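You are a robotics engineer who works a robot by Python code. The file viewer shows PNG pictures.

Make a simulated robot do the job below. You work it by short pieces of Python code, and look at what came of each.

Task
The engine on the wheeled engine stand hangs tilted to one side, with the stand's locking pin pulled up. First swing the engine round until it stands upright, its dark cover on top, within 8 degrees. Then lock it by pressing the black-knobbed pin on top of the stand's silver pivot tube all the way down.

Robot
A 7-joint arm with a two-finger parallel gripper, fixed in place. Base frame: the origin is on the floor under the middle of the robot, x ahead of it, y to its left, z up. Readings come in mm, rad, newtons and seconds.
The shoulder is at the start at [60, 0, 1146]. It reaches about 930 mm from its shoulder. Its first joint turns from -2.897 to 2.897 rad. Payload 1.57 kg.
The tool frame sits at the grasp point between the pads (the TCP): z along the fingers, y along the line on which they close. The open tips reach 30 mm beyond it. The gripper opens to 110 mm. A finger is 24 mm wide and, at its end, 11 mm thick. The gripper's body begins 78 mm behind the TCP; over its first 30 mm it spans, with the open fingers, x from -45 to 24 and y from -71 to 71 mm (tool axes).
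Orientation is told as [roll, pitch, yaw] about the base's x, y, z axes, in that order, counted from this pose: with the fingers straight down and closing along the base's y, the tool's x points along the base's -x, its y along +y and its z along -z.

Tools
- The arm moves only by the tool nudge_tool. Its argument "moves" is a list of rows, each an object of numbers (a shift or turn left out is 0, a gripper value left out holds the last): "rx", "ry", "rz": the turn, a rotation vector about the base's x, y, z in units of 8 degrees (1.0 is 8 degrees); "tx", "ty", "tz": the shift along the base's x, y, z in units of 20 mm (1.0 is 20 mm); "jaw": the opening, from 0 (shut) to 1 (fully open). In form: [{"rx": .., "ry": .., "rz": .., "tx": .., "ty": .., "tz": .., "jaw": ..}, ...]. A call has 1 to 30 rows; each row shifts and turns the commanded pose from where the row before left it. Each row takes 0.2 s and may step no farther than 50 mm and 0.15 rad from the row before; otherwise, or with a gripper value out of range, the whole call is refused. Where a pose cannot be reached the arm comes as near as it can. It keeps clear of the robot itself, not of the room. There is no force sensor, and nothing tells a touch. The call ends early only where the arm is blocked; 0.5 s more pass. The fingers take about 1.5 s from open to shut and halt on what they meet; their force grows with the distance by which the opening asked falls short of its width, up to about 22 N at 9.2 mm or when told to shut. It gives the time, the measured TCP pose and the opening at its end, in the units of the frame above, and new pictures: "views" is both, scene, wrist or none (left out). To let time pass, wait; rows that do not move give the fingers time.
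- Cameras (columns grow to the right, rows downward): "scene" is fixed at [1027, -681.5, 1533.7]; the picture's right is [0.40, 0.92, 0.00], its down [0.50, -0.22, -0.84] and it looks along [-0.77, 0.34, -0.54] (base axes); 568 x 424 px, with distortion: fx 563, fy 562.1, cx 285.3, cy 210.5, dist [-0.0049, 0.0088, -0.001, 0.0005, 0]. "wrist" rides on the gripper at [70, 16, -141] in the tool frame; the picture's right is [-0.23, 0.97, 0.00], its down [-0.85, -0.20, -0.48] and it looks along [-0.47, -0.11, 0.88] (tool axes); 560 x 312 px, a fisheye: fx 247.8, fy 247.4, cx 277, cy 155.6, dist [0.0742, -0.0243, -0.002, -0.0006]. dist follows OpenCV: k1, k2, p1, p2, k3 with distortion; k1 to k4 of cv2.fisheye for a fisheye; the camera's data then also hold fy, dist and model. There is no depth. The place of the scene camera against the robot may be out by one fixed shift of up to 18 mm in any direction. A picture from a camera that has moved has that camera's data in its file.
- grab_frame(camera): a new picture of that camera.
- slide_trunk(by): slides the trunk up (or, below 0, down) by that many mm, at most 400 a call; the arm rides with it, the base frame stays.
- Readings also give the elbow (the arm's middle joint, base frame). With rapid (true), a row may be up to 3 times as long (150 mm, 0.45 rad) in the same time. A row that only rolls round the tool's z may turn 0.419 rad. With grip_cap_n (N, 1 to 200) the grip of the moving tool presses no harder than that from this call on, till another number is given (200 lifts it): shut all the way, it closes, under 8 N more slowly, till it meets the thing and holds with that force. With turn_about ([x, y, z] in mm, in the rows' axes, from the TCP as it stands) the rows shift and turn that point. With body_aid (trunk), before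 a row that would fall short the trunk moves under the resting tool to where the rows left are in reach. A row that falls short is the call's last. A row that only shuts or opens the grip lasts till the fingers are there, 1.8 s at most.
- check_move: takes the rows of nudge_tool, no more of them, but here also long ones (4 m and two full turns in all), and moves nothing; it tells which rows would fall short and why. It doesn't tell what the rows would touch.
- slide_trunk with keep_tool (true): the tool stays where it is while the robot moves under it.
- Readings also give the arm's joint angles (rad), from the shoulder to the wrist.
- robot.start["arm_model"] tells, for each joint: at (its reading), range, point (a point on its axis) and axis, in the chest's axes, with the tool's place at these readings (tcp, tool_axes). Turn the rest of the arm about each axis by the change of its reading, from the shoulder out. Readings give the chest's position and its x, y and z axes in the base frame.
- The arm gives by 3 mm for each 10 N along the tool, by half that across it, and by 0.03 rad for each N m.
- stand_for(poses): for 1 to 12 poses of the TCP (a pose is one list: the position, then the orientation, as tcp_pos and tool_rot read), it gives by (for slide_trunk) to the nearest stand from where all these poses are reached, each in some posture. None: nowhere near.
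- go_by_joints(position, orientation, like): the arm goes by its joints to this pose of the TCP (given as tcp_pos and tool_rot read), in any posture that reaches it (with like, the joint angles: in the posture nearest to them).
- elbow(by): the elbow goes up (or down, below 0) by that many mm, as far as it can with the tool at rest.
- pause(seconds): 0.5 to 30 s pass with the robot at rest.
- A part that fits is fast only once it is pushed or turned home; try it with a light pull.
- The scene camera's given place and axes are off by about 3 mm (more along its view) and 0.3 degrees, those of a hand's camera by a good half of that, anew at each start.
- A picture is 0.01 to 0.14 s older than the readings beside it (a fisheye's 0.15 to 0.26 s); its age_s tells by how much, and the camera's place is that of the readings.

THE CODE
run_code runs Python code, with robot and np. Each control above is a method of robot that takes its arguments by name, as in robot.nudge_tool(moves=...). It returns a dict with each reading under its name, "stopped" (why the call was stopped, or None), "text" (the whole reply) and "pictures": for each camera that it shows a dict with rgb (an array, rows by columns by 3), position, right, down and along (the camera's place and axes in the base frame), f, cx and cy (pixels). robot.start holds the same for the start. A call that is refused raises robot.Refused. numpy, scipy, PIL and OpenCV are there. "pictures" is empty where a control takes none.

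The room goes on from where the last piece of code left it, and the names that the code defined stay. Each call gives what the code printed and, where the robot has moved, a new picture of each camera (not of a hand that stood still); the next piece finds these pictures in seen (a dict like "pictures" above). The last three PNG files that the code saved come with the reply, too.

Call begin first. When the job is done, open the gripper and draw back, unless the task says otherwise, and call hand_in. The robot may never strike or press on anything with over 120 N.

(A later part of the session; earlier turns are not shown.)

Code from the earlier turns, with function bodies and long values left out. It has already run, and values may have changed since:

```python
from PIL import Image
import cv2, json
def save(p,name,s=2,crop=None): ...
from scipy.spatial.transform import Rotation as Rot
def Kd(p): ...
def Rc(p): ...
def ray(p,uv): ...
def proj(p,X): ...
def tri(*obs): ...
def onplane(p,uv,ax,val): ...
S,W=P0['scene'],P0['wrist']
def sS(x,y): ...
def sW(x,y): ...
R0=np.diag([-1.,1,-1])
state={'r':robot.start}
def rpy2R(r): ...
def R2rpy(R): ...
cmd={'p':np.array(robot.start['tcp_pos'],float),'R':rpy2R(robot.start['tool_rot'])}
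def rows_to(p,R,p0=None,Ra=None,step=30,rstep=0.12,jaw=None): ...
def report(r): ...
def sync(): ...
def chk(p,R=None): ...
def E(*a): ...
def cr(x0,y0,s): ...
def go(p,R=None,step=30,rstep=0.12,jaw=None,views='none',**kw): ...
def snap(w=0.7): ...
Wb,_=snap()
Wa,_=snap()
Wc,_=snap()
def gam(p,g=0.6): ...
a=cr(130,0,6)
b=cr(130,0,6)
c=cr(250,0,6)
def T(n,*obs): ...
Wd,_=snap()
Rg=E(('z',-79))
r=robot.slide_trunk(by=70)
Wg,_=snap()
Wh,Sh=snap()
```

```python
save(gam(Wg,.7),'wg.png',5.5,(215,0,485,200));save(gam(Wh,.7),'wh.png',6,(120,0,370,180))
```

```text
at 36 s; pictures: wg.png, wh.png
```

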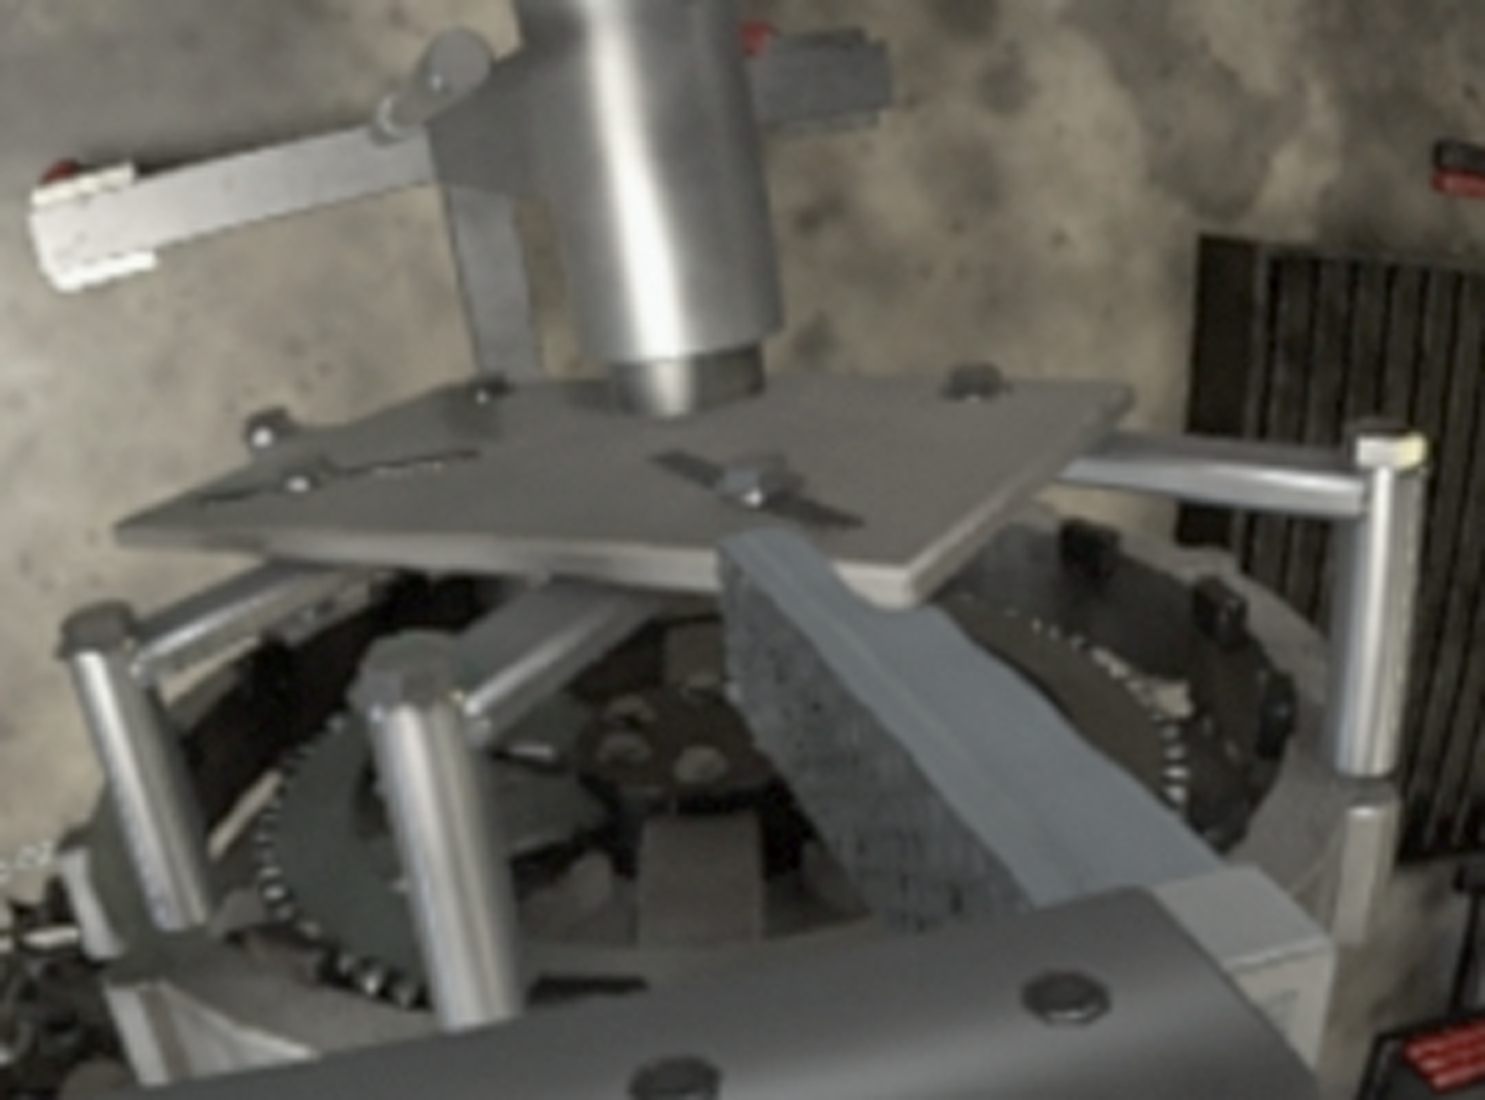

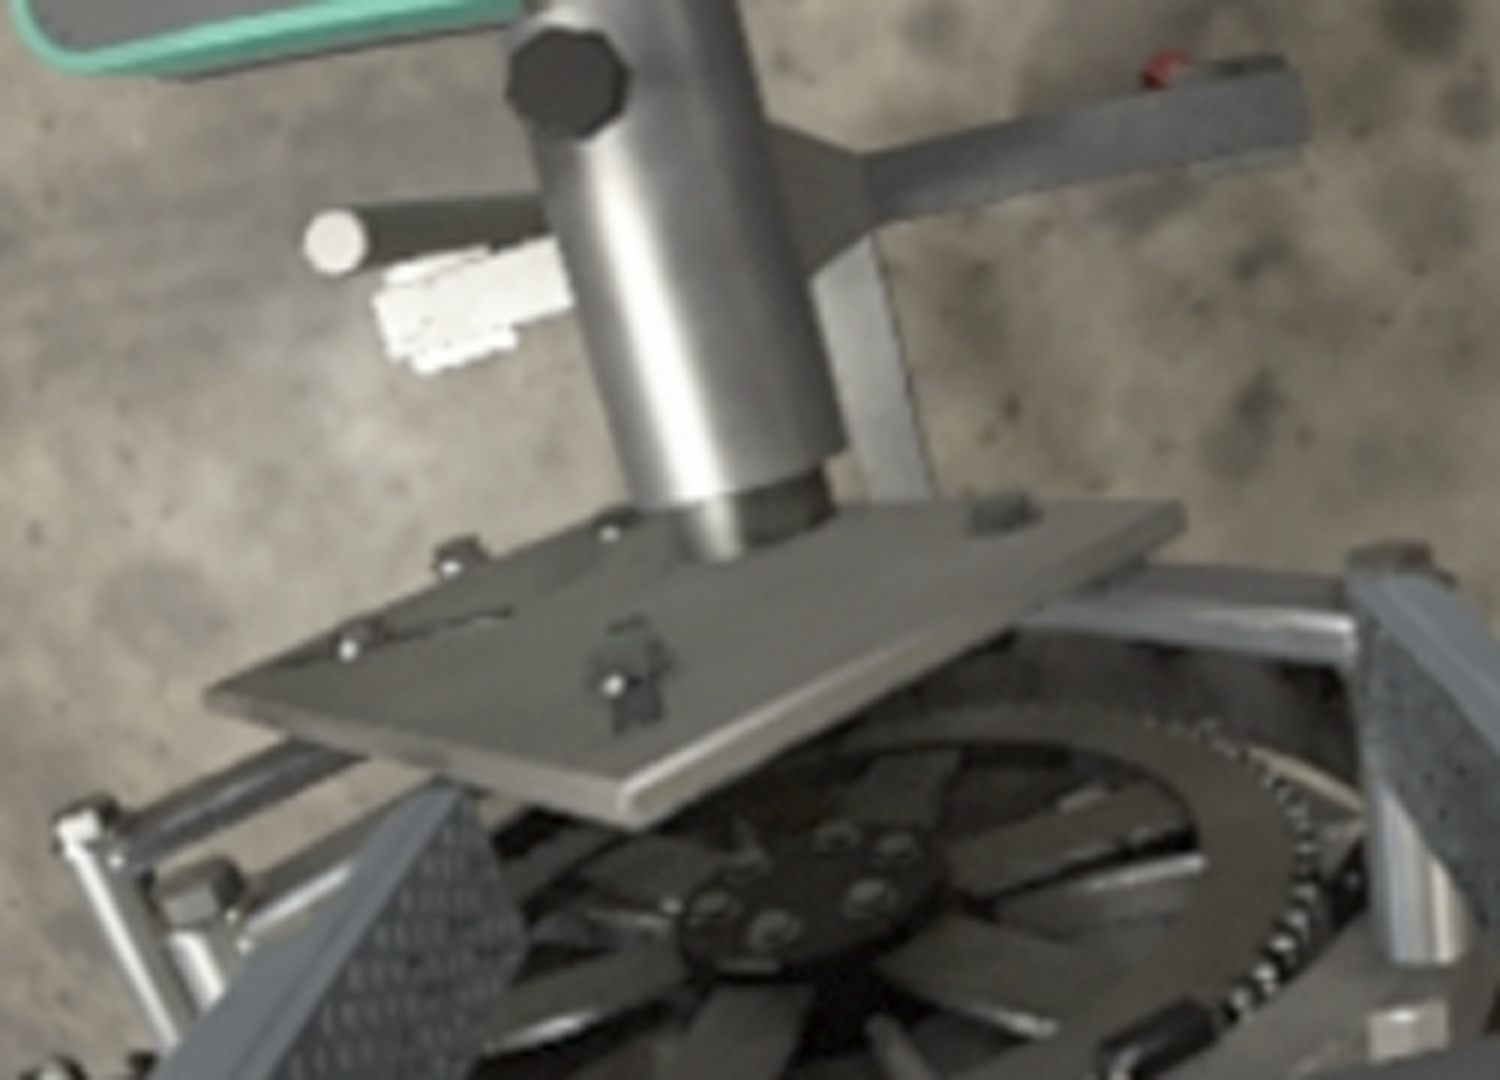

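```python
from scipy.optimize import least_squares
g=cr(215,0,5.5); h=cr(120,0,6)
obs={
'knob':[(Wa,a(880,436)),(Wb,b(998,624)),(Wc,c(1062,315)),(W,sW(1102,572)),(S,sS(965,447)),(Wh,h(567,83)),(Wd,cr(0,0,2.5)(1172,408))],
'rod':[(Wa,a(736,279)),(Wb,b(1128,436)),(Wc,c(943,124)),(W,sW(980,418)),(S,sS(815,355)),(Wg,g(456,62)),(Wh,h(335,242)),(Wd,cr(0,0,2.5)(1148,346))],
'C1':[(Wa,a(413,714)),(Wb,b(634,145)),(Wc,c(550,484)),(W,sW(700,908)),(S,sS(580,303)),(Wg,g(908,567)),(Wh,h(626,782))],
'C2':[(Wa,a(320,85)),(Wb,b(1202,50)),(W,sW(487,148)),(Wg,g(113,526)),(Wh,h(203,690))],
'C3':[(Wa,a(672,880)),(Wb,b(472,545)),(Wg,g(1135,384)),(Wh,h(1183,502))],
'a':[(Wa,a(228,378)),(Wc,c(425,128)),(W,sW(522,575)),(S,sS(425,180)),(Wg,g(412,680)),(Wh,h(203,890))],
'b':[(Wa,a(208,115)),(W,sW(422,215)),(S,sS(342,280)),(Wg,g(98,628)),(Wh,h(88,817))],
'c':[(Wa,a(462,190)),(W,sW(572,205)),(Wb,b(1103,252)),(Wg,g(268,425)),(Wh,h(458,553))],
'd':[(Wa,a(685,1075)),(Wb,b(260,572)),(S,sS(878,725)),(Wg,g(1388,442))],
's1':[(Wa,a(466,595)),(Wb,b(750,220)),(Wc,c(622,385)),(W,sW(708,745)),(Wg,g(758,478)),(Wh,h(630,668))],
's2':[(Wa,a(402,245)),(Wb,b(1065,152)),(W,sW(572,320)),(Wg,g(305,473)),(Wh,h(357,638))],
'b3':[(Wa,a(632,755)),(Wb,b(583,472)),(Wc,c(750,580)),(W,sW(812,855)),(Wg,g(973,382)),(Wh,h(1005,512))],
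}
names=list(obs)
def fix(p,x):
    q=dict(p); R=Rc(p)
    k=6 if p['model']!='fisheye' else 0
    q['position']=np.array(p['position'])+R@x[k:k+3]; R2=R@Rot.from_rotvec(x[k+3:k+6]).as_matrix()
    q['right'],q['down'],q['along']=R2.T; return q
def res(x):
    o=[x[0:3]/2,x[3:6]/0.004,x[6:9]/10,x[9:12]/0.005]
    for i,n in enumerate(names):
        for p,uv in obs[n]: o.append((proj(fix(p,x),x[12+3*i:15+3*i])[0]-uv)/0.6)
    return np.concatenate(o)
x0=np.r_[np.zeros(12),np.concatenate([tri(*obs[n])[0] for n in names])]
s=least_squares(res,x0,loss='soft_l1',x_scale=np.r_[1,1,1,.002,.002,.002,1,1,1,.002,.002,.002,np.ones(3*len(names))]); cal=s.x[:12]; print(cal.round(4), np.sqrt(np.mean((res(s.x)[12:]*.6)**2)))
PT={n:s.x[12+3*i:15+3*i] for i,n in enumerate(names)}
for n in names: print(n,PT[n].round(1),[np.linalg.norm(proj(fix(p,cal),PT[n])[0]-uv).round(1) for p,uv in obs[n]])
# tube silhouette
sil=[(Wh,h(640,505)),(Wh,h(533,150)),(Wh,h(846,440)),(Wh,h(750,40)),(Wg,g(585,355)),(Wg,g(781,320)),(Wg,g(740,10)),
(Wa,a(640,596)),(Wa,a(975,445)),(Wa,a(905,288)),(Wb,b(757,470)),(Wb,b(990,745)),(Wb,b(905,360)),(Wb,b(1130,635)),(Wc,c(810,423)),(Wc,c(1160,352)),(Wc,c(1115,170)),
(W,sW(750,520)),(W,sW(1090,380)),(W,sW(820,675)),(S,sS(760,630)),(S,sS(930,560)),(S,sS(1060,712))]
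def axres(x):
    P=np.array([x[0],-400,x[1]]); D=np.array([-np.sin(x[2]),np.cos(x[2]),x[4]]); D/=np.linalg.norm(D); o=[]
    for p,uv in sil:
        O,v=ray(fix(p,cal),uv); n=np.cross(v,D); n/=np.linalg.norm(n); o.append(abs((O-P)@n)-x[3])
    return np.array(o)
s2=least_squares(axres,[325,840,0.19,35,0]); print(s2.x,np.degrees(s2.x[2]),s2.fun.round(1))
```

```text
[ 2.4396e+00 -6.2700e-02  1.9688e+00 -3.4000e-03  3.1000e-03  4.6000e-03
  2.4152e+00  4.6920e+00  1.5450e+00 -0.0000e+00  3.8000e-03  6.0000e-04] 0.5242472033976889
knob [ 318.7 -350.6  920. ] [np.float64(0.3), np.float64(0.7), np.float64(0.3), np.float64(0.5), np.float64(0.5), np.float64(0.5), np.float64(0.4)]
rod [ 256.1 -382.5  926.5] [np.float64(0.1), np.float64(0.6), np.float64(0.3), np.float64(0.7), np.float64(0.2), np.float64(0.6), np.float64(0.3), np.float64(0.7)]
C1 [ 341.1 -489.9 1034.1] [np.float64(0.7), np.float64(0.6), np.float64(0.5), np.float64(1.3), np.float64(1.3), np.float64(0.5), np.float64(0.4)]
C2 [ 142.3 -526.9  833.6] [np.float64(0.7), np.float64(0.5), np.float64(0.7), np.float64(0.7), np.float64(0.4)]
C3 [ 467.1 -466.5  907.7] [np.float64(1.0), np.float64(1.4), np.float64(0.4), np.float64(0.7)]
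a [ 237.1 -513.4 1024.4] [np.float64(0.4), np.float64(0.6), np.float64(1.6), np.float64(0.2), np.float64(2.4), np.float64(1.0)]
b [ 152.2 -530.7  935.5] [np.float64(0.6), np.float64(0.3), np.float64(0.2), np.float64(0.3), np.float64(0.1)]
c [ 188.3 -526.2  668. ] [np.float64(0.2), np.float64(0.1), np.float64(0.7), np.float64(0.5), np.float64(0.3)]
d [ 502.7 -463.4  989.4] [np.float64(0.8), np.float64(0.5), np.float64(1.1), np.float64(0.4)]
s1 [ 327.3 -487.2  966.2] [np.float64(0.7), np.float64(0.8), np.float64(0.1), np.float64(0.6), np.float64(0.7), np.float64(1.5)]
s2 [ 210.6 -510.4  843.6] [np.float64(0.5), np.float64(1.0), np.float64(0.5), np.float64(0.7), np.float64(0.5)]
b3 [ 420.5 -471.7  891.2] [np.float64(0.9), np.float64(0.8), np.float64(0.2), np.float64(1.2), np.float64(0.8), np.float64(0.5)]
[ 3.27641293e+02  8.27940584e+02  1.83276057e-01  3.41084148e+01
 -4.23567265e-02] 10.500944549726741 [-1.4  1.1  1.   1.7  0.7 -1.1  2.  -1.6 -1.4  0.4 -0.4 -4.1  2.1  2.1
  0.5  0.7 -0.5 -1.7 -2.9  1.2 -0.5  0.   2. ]
at 36 s; pictures: none, as the robot has not moved
```

```python
psi=np.radians(10.5); A=np.array([-np.sin(psi),np.cos(psi),0]); U=np.array([np.cos(psi),np.sin(psi),0]); Z=np.array([0,0,1.])
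O=np.array([327.6,-400,829.])
def loc(X): d=np.array(X)-O; return np.array([d@U,d@A,d@Z])
def wor(u,s,z): return O+u*U+s*A+z*Z
def pol(X): l=loc(X); return round(float(np.hypot(l[0],l[2])),1),round(float(np.degrees(np.arctan2(l[0],l[2]))),2),round(float(l[1]),1)
for n in names: print(n,loc(PT[n]).round(1),pol(PT[n]))
Rg=E(('z',-90+10.5))
ra,tha,sa=pol(PT['a']); sg=sa-60
def arc(th,r=None): r=ra if r is None else r; return wor(r*np.sin(np.radians(th)),sg,r*np.cos(np.radians(th)))
G=arc(tha); print(G)
go(G+[0,0,110],Rg,jaw=0.6)
rows=rows_to(G,Rg); p=G
for th in np.linspace(tha,tha+45,10)[1:]:
    rows+=rows_to(arc(th),Rg,p0=p,Ra=Rg); p=arc(th)
print(robot.check_move(moves=rows)['text'])
Wi,Si=snap()
def overlay(p,pts,name,s=2.5,crop=None,gm=.8):
    im=gam(p,gm); x0=y0=0
    if crop: im=im[crop[1]:crop[3],crop[0]:crop[2]]; x0,y0=crop[:2]
    im=cv2.resize(im,None,fx=s,fy=s,interpolation=cv2.INTER_CUBIC)
    for q in proj(fix(p,cal),pts): cv2.circle(im,(int(round((q[0]-x0+.5)*s-.5)),int(round((q[1]-y0+.5)*s-.5))),3,(255,0,0),-1)
    Image.fromarray(im).save(name)
pts=[PT['a']-A*k for k in (0,30,60,90,115)]+[PT[n] for n in names]
overlay(Wi,pts,'wi.png'); overlay(Si,pts,'si.png',4,(50,50,350,350))
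```

```text
knob [ 0.3 50.2 91. ] (91.0, 0.18, 50.2)
rod [-67.1  30.2  97.5] (118.3, -34.54, 30.2)
C1 [ -3.2 -90.8 205.1] (205.1, -0.88, -90.8)
C2 [-205.3  -91.1    4.6] (205.4, -88.71, -91.1)
C3 [125.1 -90.8  78.7] (147.8, 57.83, -90.8)
a [-109.7  -95.   195.4] (224.1, -29.31, -95.0)
b [-196.3  -96.6  106.5] (223.3, -61.52, -96.6)
c [-159.9  -98.7 -161. ] (226.9, -135.19, -98.7)
d [160.6 -94.3 160.4] (227.0, 45.05, -94.3)
s1 [-16.2 -85.7 137.2] (138.1, -6.72, -85.7)
s2 [-135.1  -87.3   14.6] (135.9, -83.82, -87.3)
b3 [ 78.3 -87.4  62.2] (100.0, 51.52, -87.4)
[ 247.97880718 -572.39660703 1024.41157984]
t 38.2 tcp [250.9, -573.5, 1132.1] rot [0.002, 0.003, -1.383] open 65.7 stopped None q [1.26, 0.726, -0.014, 0.899, -0.066, 1.536, 0.187] elbow [131.7, -222.4, 1351.7] chest z 1141.5
every row is in reach
rest [250.9, -573.6, 1131.9] [0.002, 0.003, -1.383] 65.7
at 39 s; pictures: scene, wrist, wi.png, si.png
```

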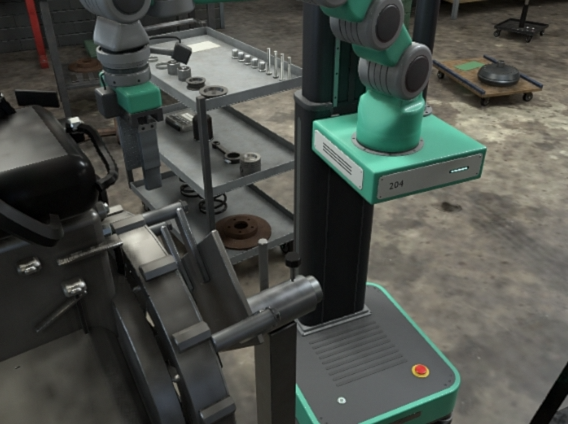

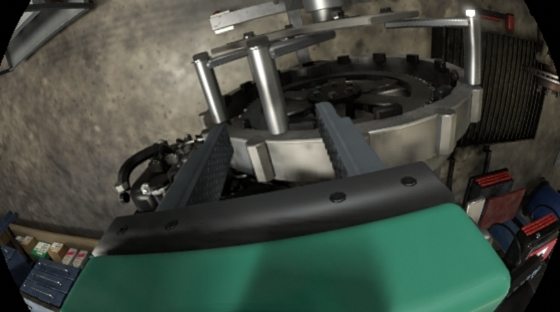

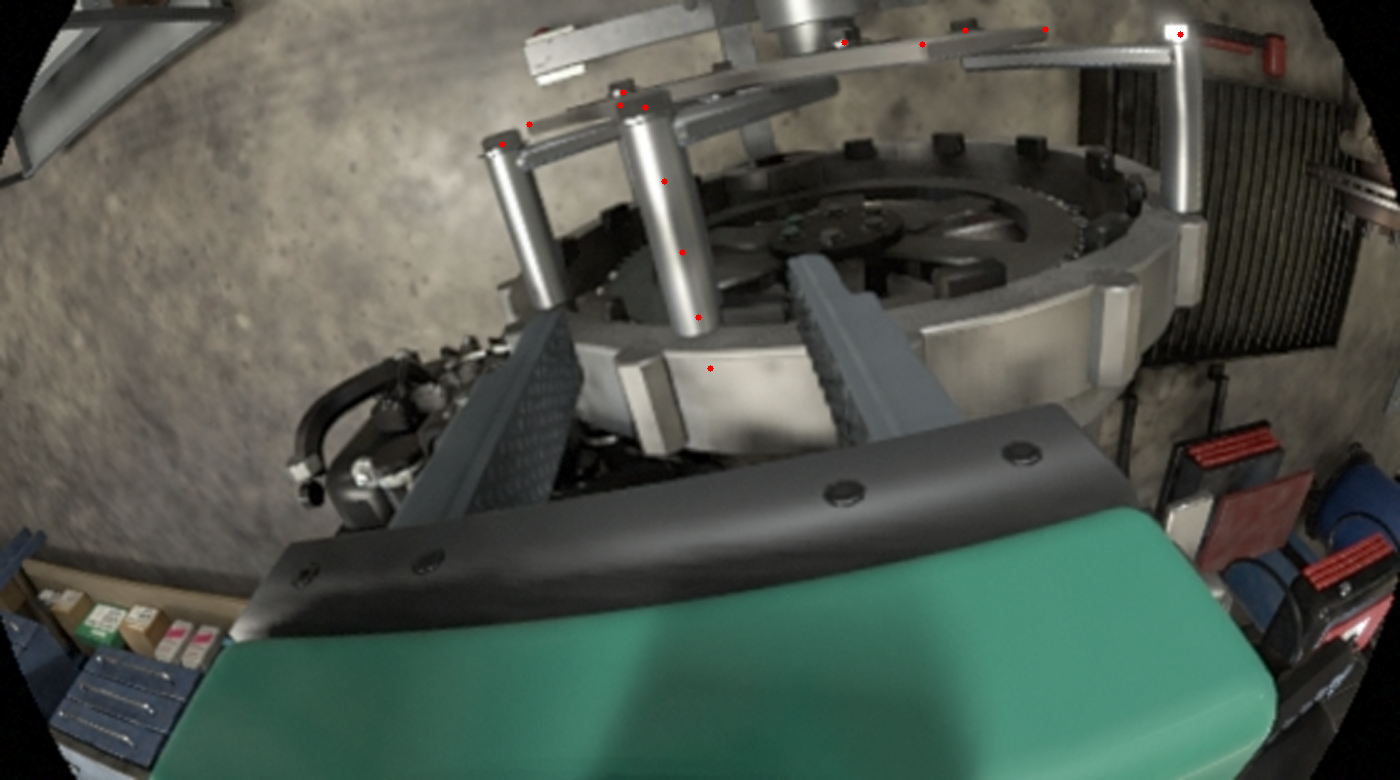

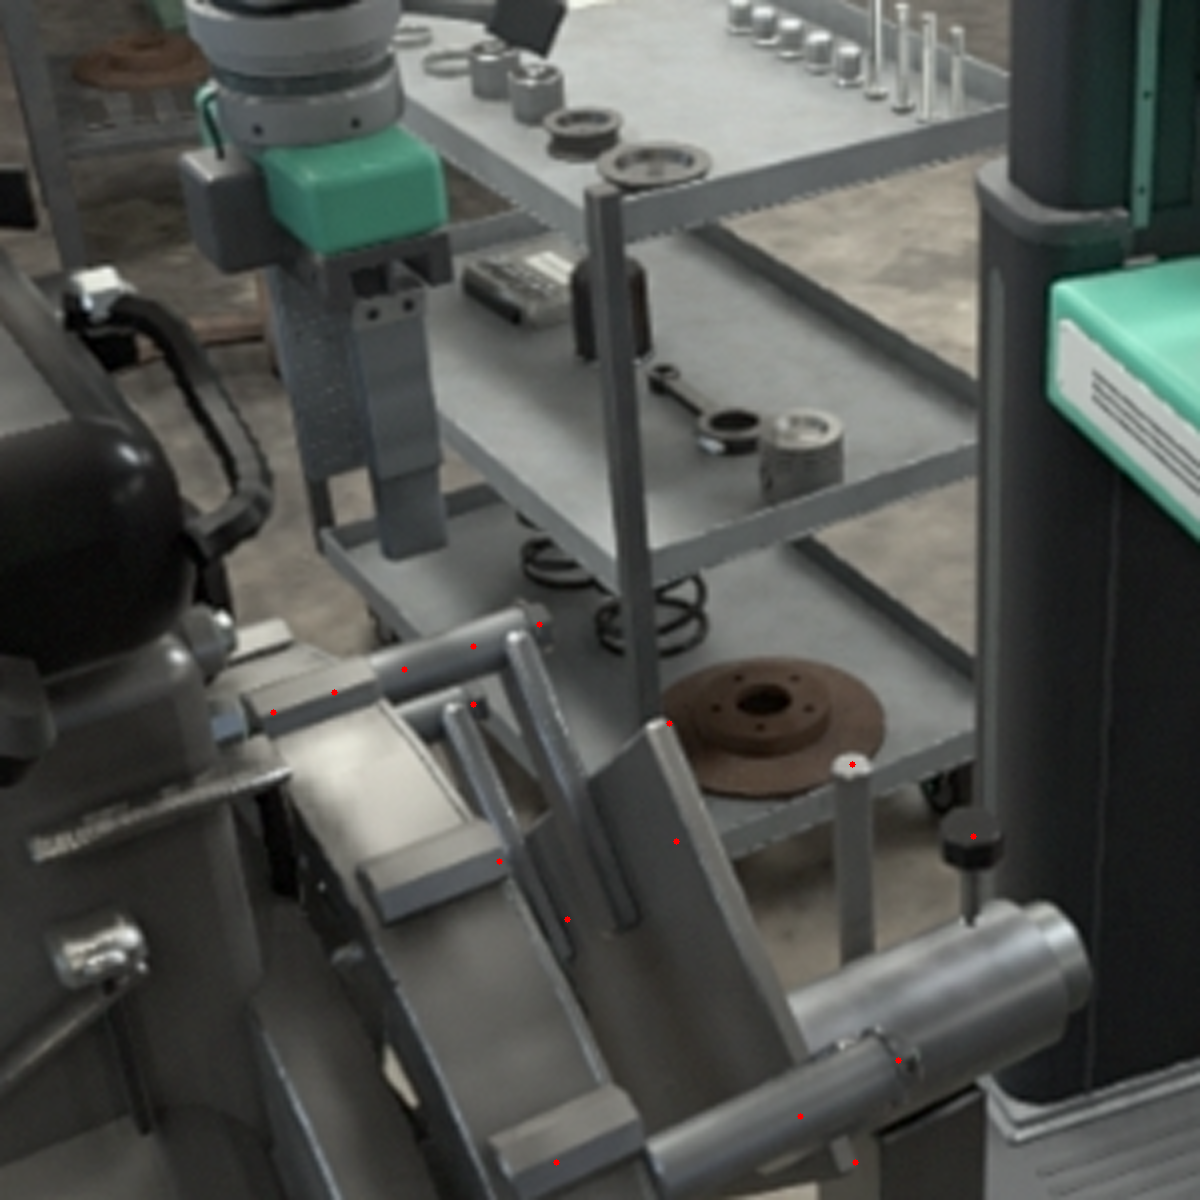

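```python
sync(); sg=sa-53; DZ=np.array([0,0,8.])
G=arc(tha)+DZ
go(G+[0,0,50],Rg,step=15)
go(G,Rg,step=8)
Wj,Sj=snap()
print(G, pol(np.array(state['r']['tcp_pos'])-DZ))
overlay(Wj,pts,'wi.png'); overlay(Sj,pts,'si.png',4,(50,50,350,350))
```

```text
t 40.1 tcp [244.0, -564.2, 1084.2] rot [-0.003, -0.003, -1.391] open 65.7 stopped None q [1.251, 0.634, 0.072, 1.058, 0.019, 1.377, 0.12] elbow [130.8, -212.4, 1361.2] chest z 1141.5
t 42.0 tcp [243.8, -564.0, 1033.1] rot [-0.003, -0.003, -1.391] open 65.7 stopped None q [1.253, 0.644, 0.124, 1.108, 0.012, 1.264, 0.127] elbow [133.6, -219.1, 1354.7] chest z 1141.5
rest [244.2, -563.5, 1033.6] [-0.003, -0.003, -1.391] 65.7
[ 246.7031585  -565.51382268 1032.41157984] (226.2, -29.63, -145.6)
at 43 s; pictures: scene, wrist, wi.png, si.png
```

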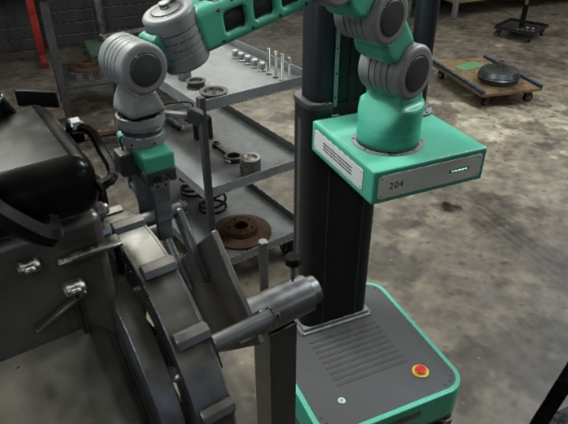

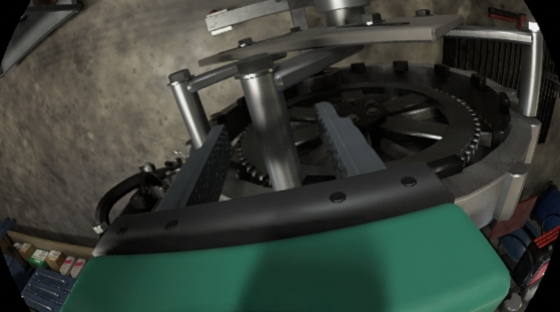

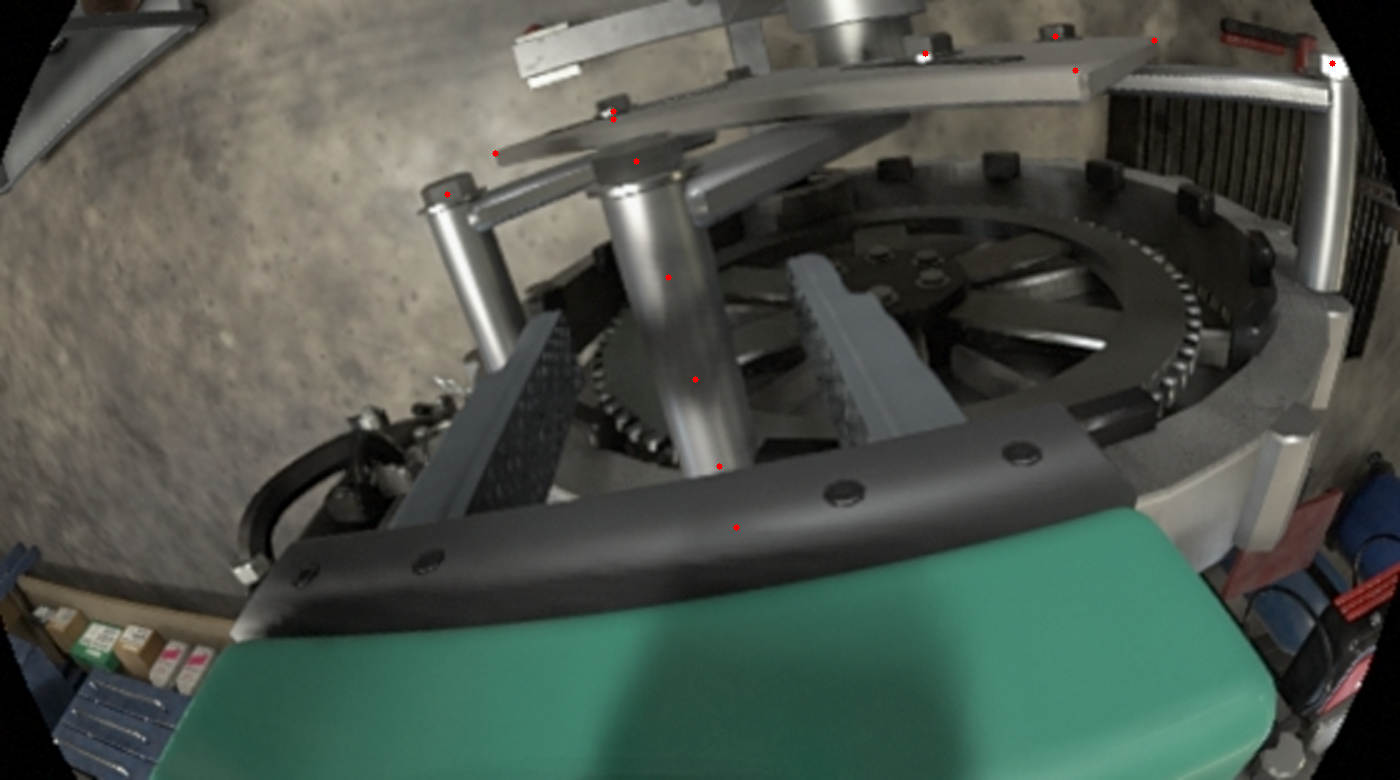

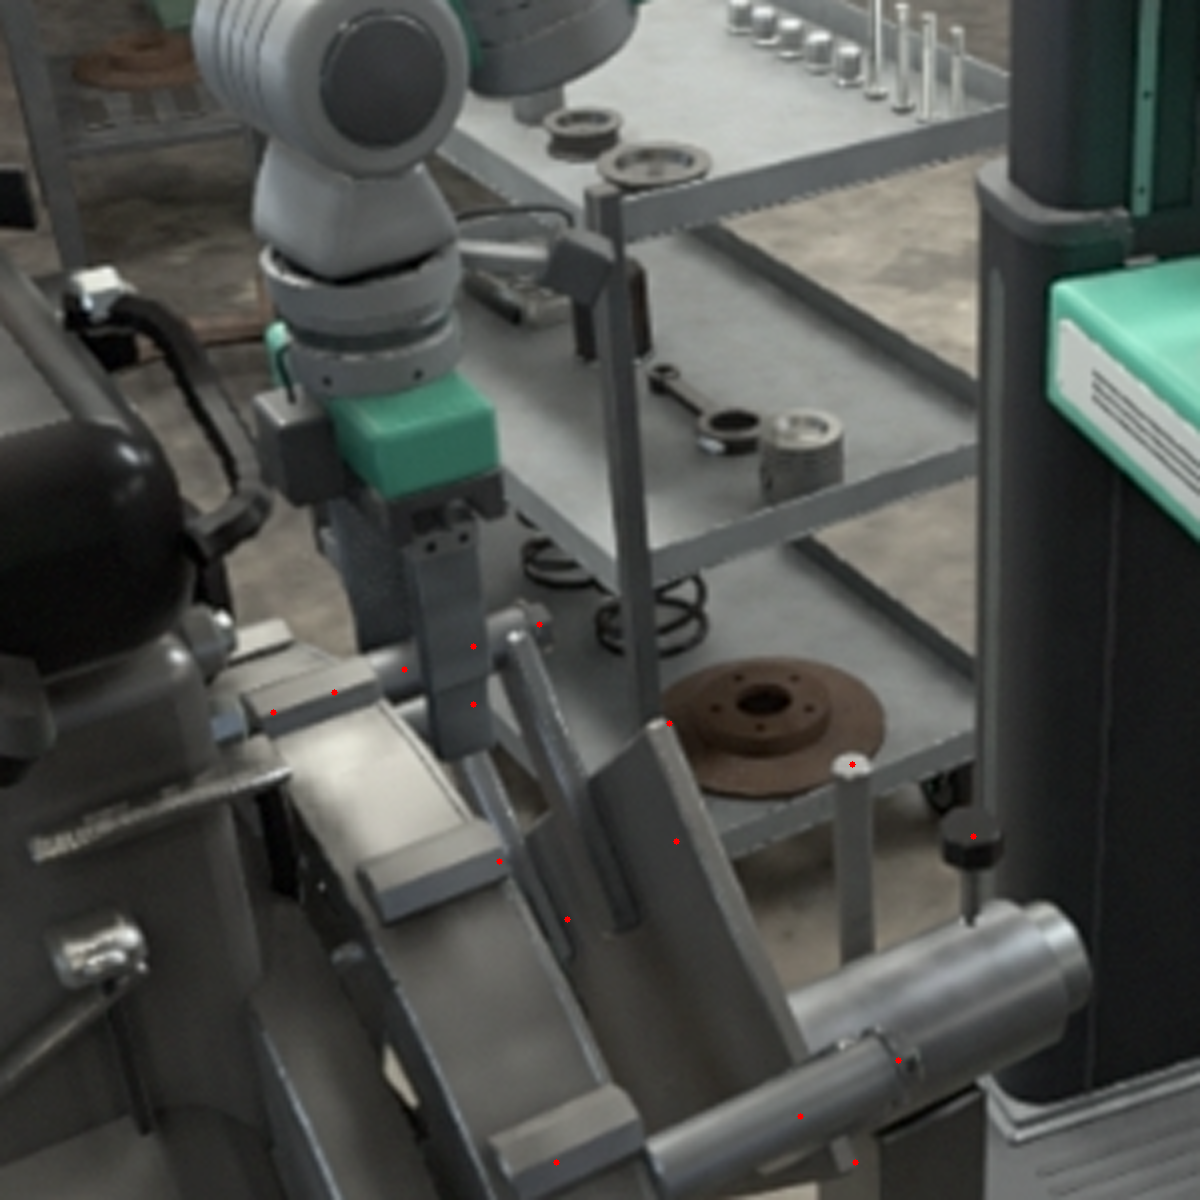

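```python
sync(); go(G,Rg)
r=robot.nudge_tool(moves=[{'jaw':0}]); report(r)
r=robot.pause(seconds=0.7); report(r)
cur={'th':tha}
def swing(dth,per=0.6):
    n=int(np.ceil(abs(dth)/per)); rows=[]; p=cmd['p']
    for th in np.linspace(cur['th'],cur['th']+dth,n+1)[1:]:
        q=arc(th)+DZ; rows+=rows_to(q,Rg,p0=p,Ra=Rg); p=q
    r=robot.nudge_tool(moves=rows); report(r)
    if r['stopped'] or 'out of reach' in r['text']: print('!!',r['text'])
    cur['th']+=dth; cmd['p']=p
    r=robot.pause(seconds=0.6); state['r']=r
    print('cmd th',round(cur['th'],2),'meas',pol(np.array(r['tcp_pos'])-DZ),'err',(loc(r['tcp_pos'])-loc(p)).round(1),'open',r['opening'],r['tool_rot'])
swing(3,0.4)
```

```text
t 43.4 tcp [246.1, -566.2, 1033.5] rot [0.001, 0.003, -1.389] open 65.7 stopped None q [1.255, 0.66, 0.119, 1.091, -0.005, 1.278, 0.141] elbow [130.4, -219.3, 1350.1] chest z 1141.5
t 44.9 tcp [246.9, -567.8, 1032.6] rot [0.002, 0.002, -1.383] open 23.5 stopped None q [1.253, 0.661, 0.119, 1.087, -0.005, 1.278, 0.134] elbow [135.8, -222.5, 1347.0] chest z 1141.2
t 45.6 tcp [246.9, -567.8, 1032.6] rot [0.001, 0.004, -1.381] open 23.6 stopped None q [1.251, 0.661, 0.117, 1.087, -0.002, 1.278, 0.129] elbow [135.8, -222.5, 1347.0] chest z 1141.2
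t 47.3 tcp [247.1, -567.8, 1032.7] rot [-0.001, 0.006, -1.383] open 23.6 stopped None q [1.243, 0.665, 0.117, 1.084, 0.012, 1.285, 0.126] elbow [134.6, -224.2, 1348.3] chest z 1141.5
cmd th -26.31 meas (224.4, -29.25, -150.3) err [-10.3  -2.3  -5.1] open 23.6 [-0.003, 0.006, -1.383]
at 48 s; pictures: scene, wrist
```

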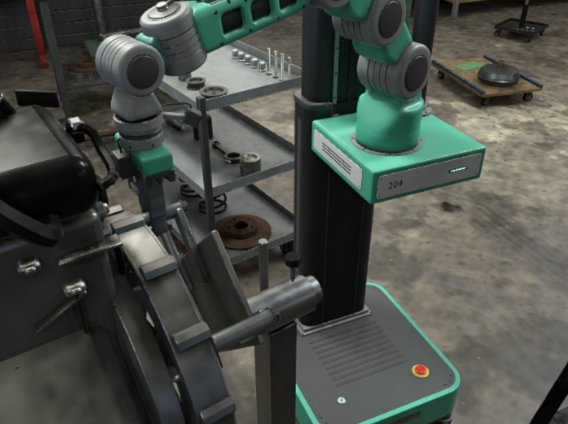

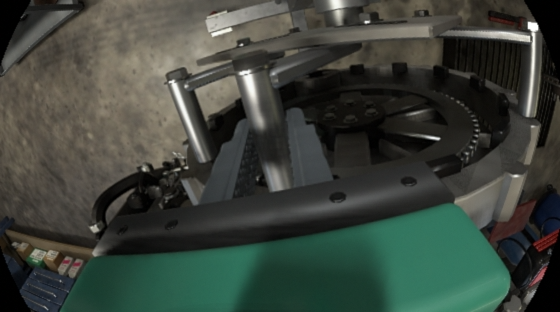

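```python
rl=state['r']; Sl=seen['scene']; Wl=seen['wrist']; print(rl['text'])
swing(-3,0.6)
ru=state['r']; print(ru['text'])
M=robot.start['arm_model']
def fk(r):
    q=np.array(r['joint angles']); T=np.eye(4)
    for i in range(7):
        Rr=Rot.from_rotvec(np.array(M['axis'][i])*(q[i]-M['at'][i])).as_matrix(); p=np.array(M['point'][i]); Ti=np.eye(4); Ti[:3,:3]=Rr; Ti[:3,3]=p-Rr@p; T=T@Ti
    return (np.array(r['chest position'])+np.array(r['chest axes']).T@(T@np.r_[M['tcp'],1])[:3]).round(1)
print(fk(rl),rl['tcp_pos'],fk(ru),ru['tcp_pos'])
Su=robot.grab_frame(camera='scene')['pictures']['scene']
d=np.abs(Sl['rgb'].astype(float)-S['rgb']).mean(2)
save(np.clip(d*5,0,255).astype(np.uint8),'d.png',2)
```

```text
t: 47.9
tcp_pos: [247.2, -567.8, 1032.8]
tool_rot: [-0.003, 0.006, -1.383]
opening: 23.6
joint angles: [1.243, 0.665, 0.117, 1.084, 0.016, 1.285, 0.124]
elbow: [137.1, -220.4, 1350.5]
trunk travel left (down, up): [-549.0, 41.0]
chest position: [-1.0, -0.7, 1141.5]
chest axes: [[1.0, -0.0011, 0.0018], [0.0011, 1.0, 0.0013], [-0.0018, -0.0013, 1.0]]
t 49.2 tcp [247.4, -567.8, 1033.0] rot [-0.001, 0.008, -1.382] open 23.6 stopped None q [1.253, 0.667, 0.117, 1.08, 0.003, 1.285, 0.127] elbow [133.4, -222.6, 1348.3] chest z 1139.5
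cmd th -29.31 meas (224.5, -29.18, -150.4) err [ 0.3 -2.4  0.6] open 23.6 [-0.001, 0.006, -1.38]
t: 49.8
tcp_pos: [247.4, -567.8, 1033.0]
tool_rot: [-0.001, 0.006, -1.38]
opening: 23.6
joint angles: [1.251, 0.665, 0.117, 1.082, 0.0, 1.283, 0.129]
elbow: [132.7, -222.5, 1347.3]
trunk travel left (down, up): [-549.0, 41.0]
chest position: [0.1, -1.4, 1139.5]
chest axes: [[1.0, 0.0008, -0.0005], [-0.0008, 1.0, -0.0001], [0.0005, 0.0001, 1.0]]
[ 248.1 -565.5 1033.9] [247.2, -567.8, 1032.8] [ 248.1 -567.7 1032.9] [247.4, -567.8, 1033.0]
at 50 s; pictures: scene, wrist, d.png
```

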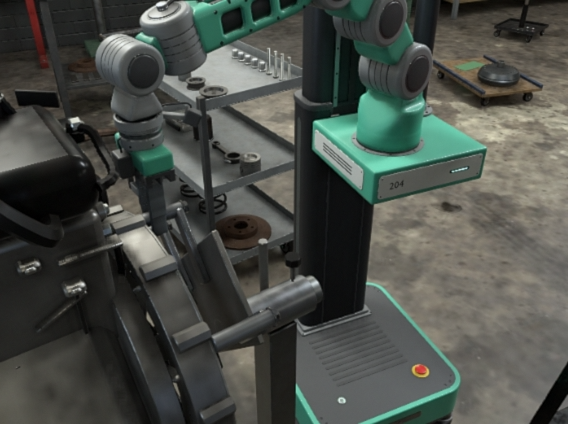

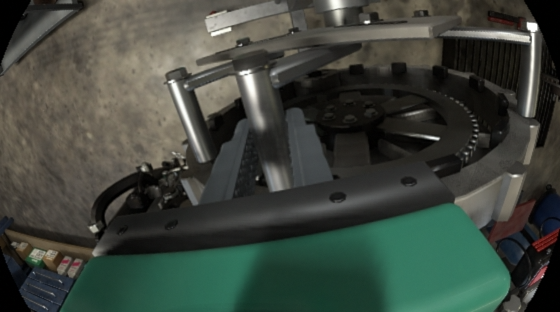

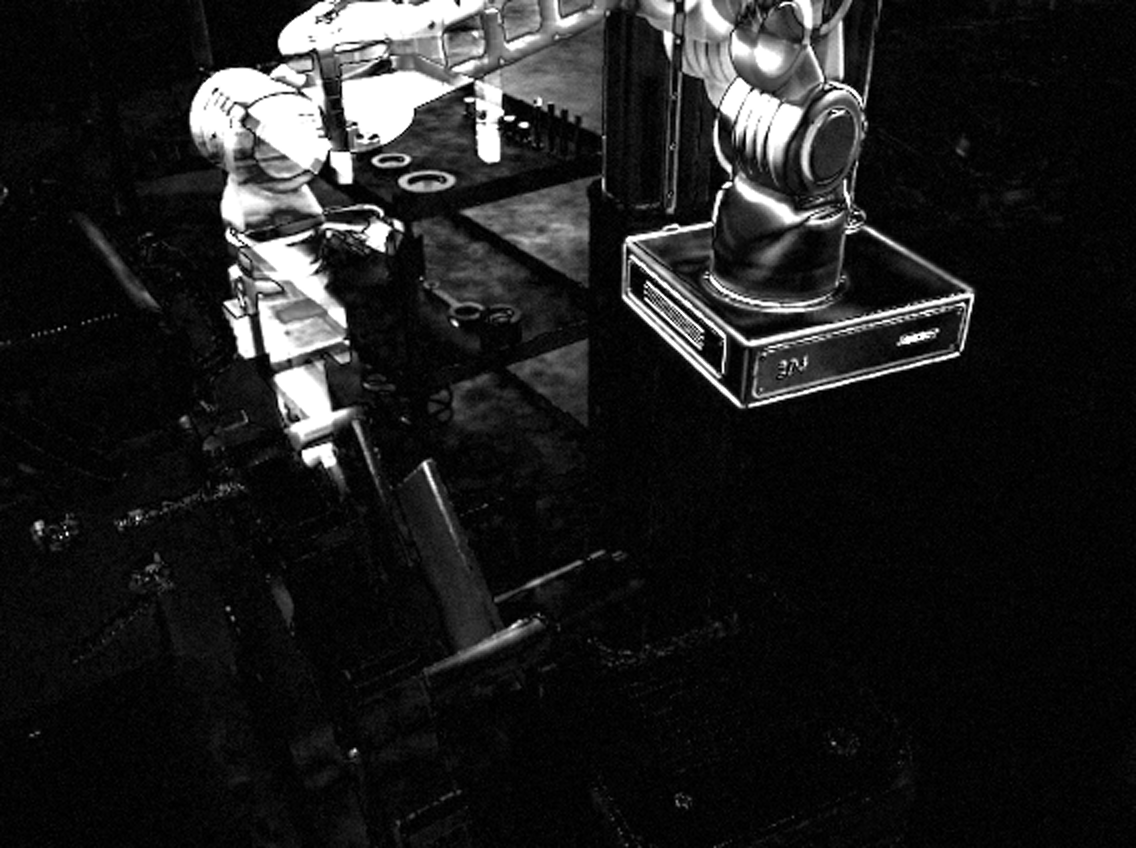

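```python
Wu=seen['wrist']
def shift(p,q,box):
    x0,y0,x1,y1=box
    f=lambda z: cv2.GaussianBlur(cv2.cvtColor(z['rgb'],cv2.COLOR_RGB2GRAY).astype(np.float32),(0,0),0.8)[y0:y1,x0:x1].copy()
    w=np.eye(2,3,dtype=np.float32)
    try: cc,w=cv2.findTransformECC(f(p),f(q),w,cv2.MOTION_TRANSLATION,(3,100,1e-6),None,1)
    except Exception as e: return None
    return w[:,2].round(2),round(cc,3)
for n,bx in dict(bolt=(225,45,280,85),fingerL=(205,115,250,190),fingerR=(285,100,330,180),body=(320,170,430,215),floor=(80,40,160,120),wheel=(340,90,480,170),tube=(310,0,380,28)).items():
    print(n,shift(Wu,Wl,bx))
for n,bx in dict(engine=(10,240,100,310),cover=(0,90,100,220),tube=(255,245,330,320),cart=(120,100,135,200),chest=(370,160,490,205),floor=(450,220,560,320),hous=(140,255,215,360)).items():
    print(n,shift(S,Sl,bx),shift(S,Su,bx))
save(np.hstack([gam(Wu)[30:210,180:350],gam(Wl)[30:210,180:350]]),'d.png',4)
```

```text
bolt (array([-0.18,  0.09], dtype=float32), 0.995)
fingerL (array([ 0.07, -0.  ], dtype=float32), 0.998)
fingerR (array([0.01, 0.1 ], dtype=float32), 0.997)
body (array([-0.  , -0.01], dtype=float32), 0.999)
floor (array([0.52, 0.32], dtype=float32), 0.971)
wheel (array([0.64, 0.05], dtype=float32), 0.994)
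tube (array([ 0.27, -0.08], dtype=float32), 0.997)
engine (array([-0.01,  0.1 ], dtype=float32), 0.992) (array([0.13, 0.44], dtype=float32), 0.985)
cover (array([0.07, 0.06], dtype=float32), 0.998) (array([0.2 , 0.27], dtype=float32), 0.998)
tube (array([-0.07, -0.09], dtype=float32), 0.995) (array([-0.04, -0.1 ], dtype=float32), 0.995)
cart None None
chest (array([-0.84,  1.59], dtype=float32), 0.983) (array([0.1 , 2.06], dtype=float32), 0.977)
floor (array([-0.03, -0.01], dtype=float32), 0.999) (array([-0.03, -0.03], dtype=float32), 0.998)
hous (array([0.05, 0.04], dtype=float32), 0.998) (array([0.18, 0.24], dtype=float32), 0.996)
at 50 s; pictures: d.png
```

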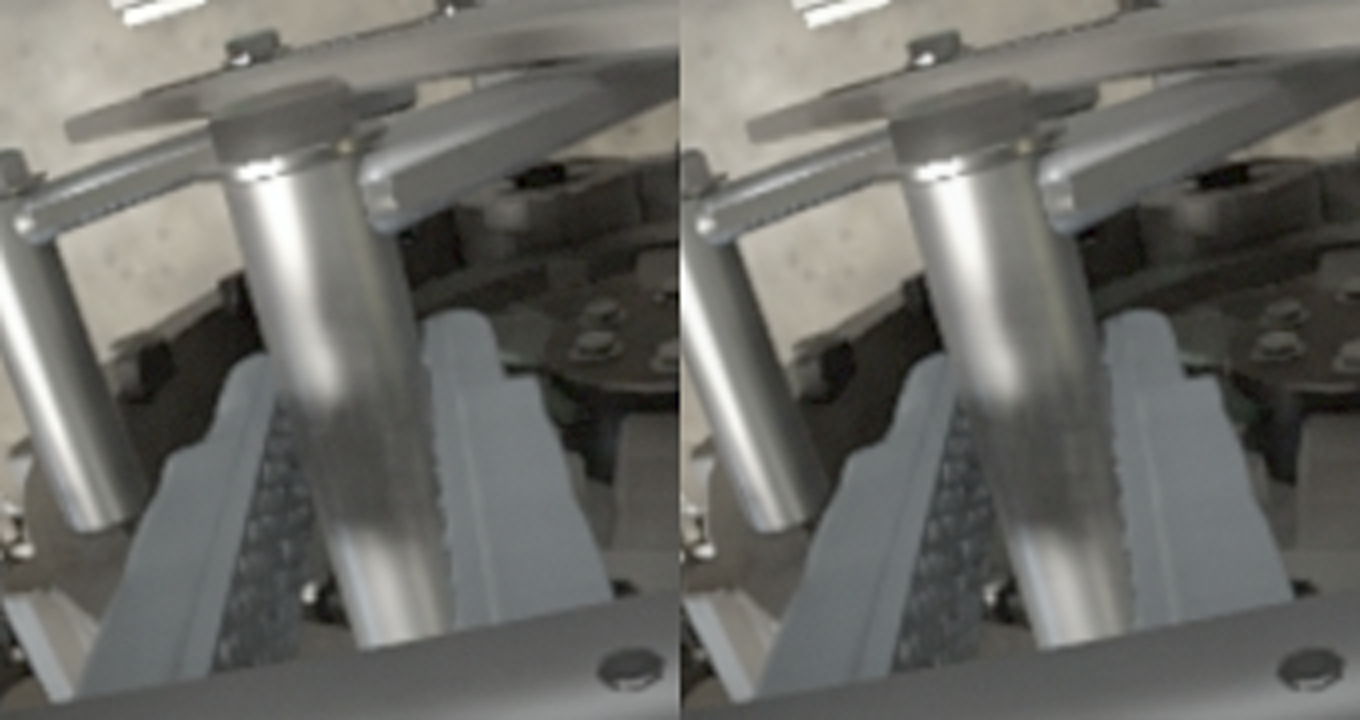

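```python
def meas(): return pol(np.array(state['r']['tcp_pos'])-DZ)
def status():
    r=state['r']; e=loc(cmd['p'])-loc(r['tcp_pos']); m=meas()
    F=np.array([e[0]/.15,e[2]/.3])
    print('t',r['t'],'meas',m,'lag',e.round(1),'F<=',F.round(0),np.hypot(*F).round(0),'open',r['opening'],'rot',r['tool_rot'],'chest',r['chest axes'][0],r['chest position'][2],r['stopped'])
def lead(F,th=None):
    th=meas()[1] if th is None else th; t=np.radians(th)
    return arc(th)+DZ+U*F*np.cos(t)*.15-Z*F*np.sin(t)*.3
def mv(p,step=2):
    r=robot.nudge_tool(moves=rows_to(p,Rg,step=step)); state['r']=r; cmd['p']=np.array(p)
    if r['stopped'] or 'out of reach' in r['text']: print('!!',r['text'])
    status(); return r
mv(lead(80,tha),2)
for i in range(3):
    state['r']=robot.pause(seconds=0.6); status()
```

```text
t 51.8 meas (225.0, -28.41, -150.0) lag [7.8 2.  9.3] F<= [52. 31.] 60.0 open 23.7 rot [-0.006, 0.015, -1.383] chest [1.0, -0.0009, 0.0013] 1140.6 None
t 52.4 meas (224.8, -27.83, -150.4) lag [5.7 2.4 8.4] F<= [38. 28.] 47.0 open 23.7 rot [-0.006, 0.015, -1.383] chest [1.0, 0.0003, 0.0011] 1140.6 None
t 53.0 meas (224.9, -27.82, -150.3) lag [5.7 2.3 8.3] F<= [38. 28.] 47.0 open 23.7 rot [-0.006, 0.015, -1.383] chest [1.0, -0.0001, 0.0011] 1140.6 None
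t 53.6 meas (224.8, -27.8, -150.3) lag [5.6 2.3 8.3] F<= [37. 28.] 46.0 open 23.7 rot [-0.006, 0.015, -1.383] chest [1.0, -0.0003, 0.001] 1140.6 None
at 54 s; pictures: scene, wrist
```

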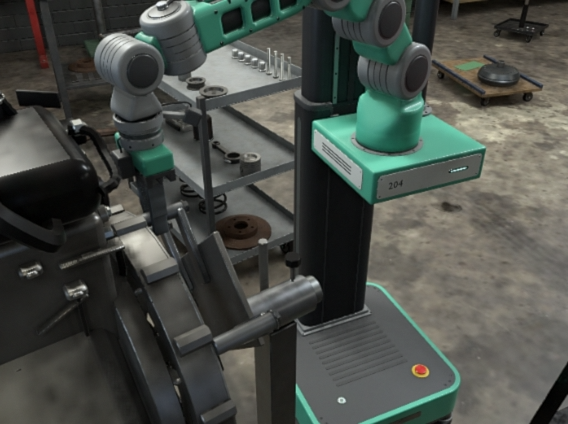

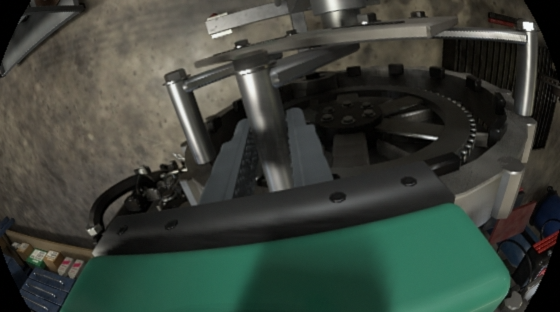

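```python
cur['th']=-28.2
def swing2(th1,per=0.35,F=58):
    n=int(np.ceil(abs(th1-cur['th'])/per)); rows=[]; p=cmd['p']
    for th in np.linspace(cur['th'],th1,n+1)[1:]:
        q=lead(F,th); rows+=rows_to(q,Rg,p0=p,Ra=Rg); p=q
    r=robot.nudge_tool(moves=rows); state['r']=r; cur['th']=th1; cmd['p']=p
    bad=bool(r['stopped'] or 'out of reach' in r['text'])
    if bad: print('!!',r['text'])
    status(); return (not bad) and abs(meas()[1]-th1)<0.9
for t in (-26.5,-24.5,-22.5,-20):
    if not swing2(t): break
state['r']=robot.pause(seconds=0.6); status()
```

```text
t 55.1 meas (225.3, -26.8, -149.6) lag [9.4 1.6 7.2] F<= [62. 24.] 67.0 open 23.8 rot [-0.006, 0.013, -1.384] chest [1.0, -0.0006, 0.0016] 1140.7 None
t 56.9 meas (226.9, -24.78, -149.3) lag [10.1  1.3  5.1] F<= [67. 17.] 69.0 open 23.9 rot [-0.006, 0.013, -1.383] chest [1.0, 0.0, 0.0015] 1140.7 None
t 58.6 meas (226.2, -22.13, -149.1) lag [7.5 1.1 4.2] F<= [50. 14.] 52.0 open 24.0 rot [-0.006, 0.013, -1.384] chest [1.0, -0.0004, 0.0018] 1140.8 None
t 60.7 meas (226.7, -20.47, -149.6) lag [10.8  1.6  4.1] F<= [72. 14.] 73.0 open 24.0 rot [-0.006, 0.013, -1.384] chest [1.0, -0.0007, 0.002] 1140.8 None
t 61.3 meas (227.4, -20.3, -149.2) lag [10.4  1.2  3.2] F<= [70. 11.] 70.0 open 24.0 rot [-0.006, 0.013, -1.384] chest [1.0, -0.0006, 0.002] 1140.7 None
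at 61 s; pictures: scene, wrist
```

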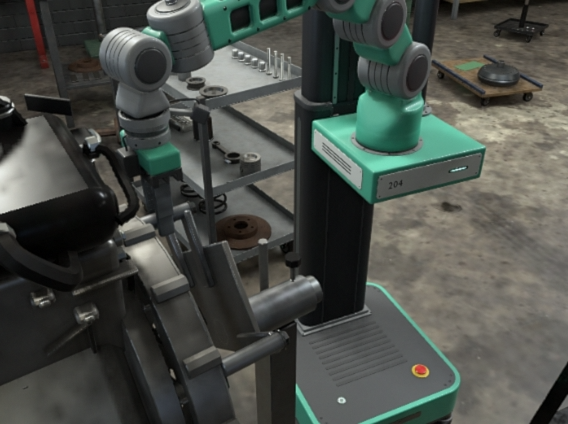

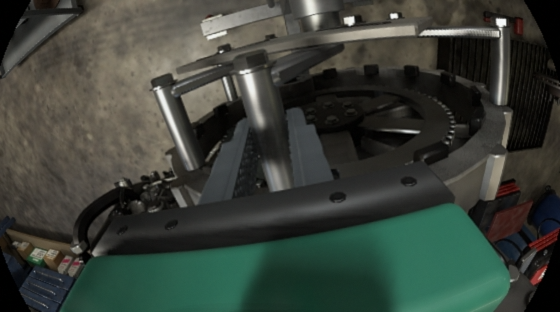

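```python
for t in (-17.5,-15,-12.5,-10,-7.5,-5,-2.5,0):
    if not swing2(t,F=60): break
state['r']=robot.pause(seconds=0.6); status()
```

```text
t 63.3 meas (227.7, -17.84, -149.2) lag [11.   1.2  2.3] F<= [73.  8.] 73.0 open 24.0 rot [-0.006, 0.013, -1.384] chest [1.0, -0.0009, 0.0022] 1140.8 None
t 65.3 meas (229.1, -15.06, -148.8) lag [10.2  0.8 -0.1] F<= [68. -0.] 68.0 open 23.9 rot [-0.008, 0.014, -1.384] chest [1.0, -0.0013, 0.0023] 1141.5 None
t 67.4 meas (228.1, -12.85, -148.6) lag [11.   0.6  0.3] F<= [73.  1.] 73.0 open 23.9 rot [-0.007, 0.013, -1.386] chest [1.0, -0.0014, 0.0026] 1141.4 None
t 69.4 meas (229.4, -10.45, -149.4) lag [11.6  1.4 -1.8] F<= [77. -6.] 77.0 open 23.9 rot [-0.009, 0.013, -1.386] chest [1.0, -0.0017, 0.0027] 1141.5 None
t 71.4 meas (229.8, -8.08, -148.5) lag [12.   0.5 -3. ] F<= [ 80. -10.] 80.0 open 23.5 rot [-0.009, 0.013, -1.386] chest [1.0, -0.0019, 0.003] 1141.5 None
t 73.5 meas (229.8, -5.72, -148.8) lag [12.3  0.8 -3.9] F<= [ 82. -13.] 83.0 open 23.4 rot [-0.007, 0.013, -1.386] chest [1.0, -0.0019, 0.003] 1141.5 None
t 75.5 meas (231.6, -3.05, -149.3) lag [11.5  1.3 -6.6] F<= [ 77. -22.] 80.0 open 23.2 rot [-0.009, 0.015, -1.387] chest [1.0, -0.0019, 0.0033] 1139.7 None
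t 77.5 meas (229.9, -1.38, -147.4) lag [14.5 -0.6 -5.7] F<= [ 97. -19.] 99.0 open 22.5 rot [-0.014, 0.015, -1.386] chest [1.0, -0.0024, 0.0035] 1139.7 None
t 78.1 meas (230.0, -1.28, -147.3) lag [14.1 -0.7 -5.8] F<= [ 94. -19.] 96.0 open 22.5 rot [-0.013, 0.016, -1.384] chest [1.0, -0.0022, 0.0035] 1139.7 None
at 78 s; pictures: scene, wrist
```

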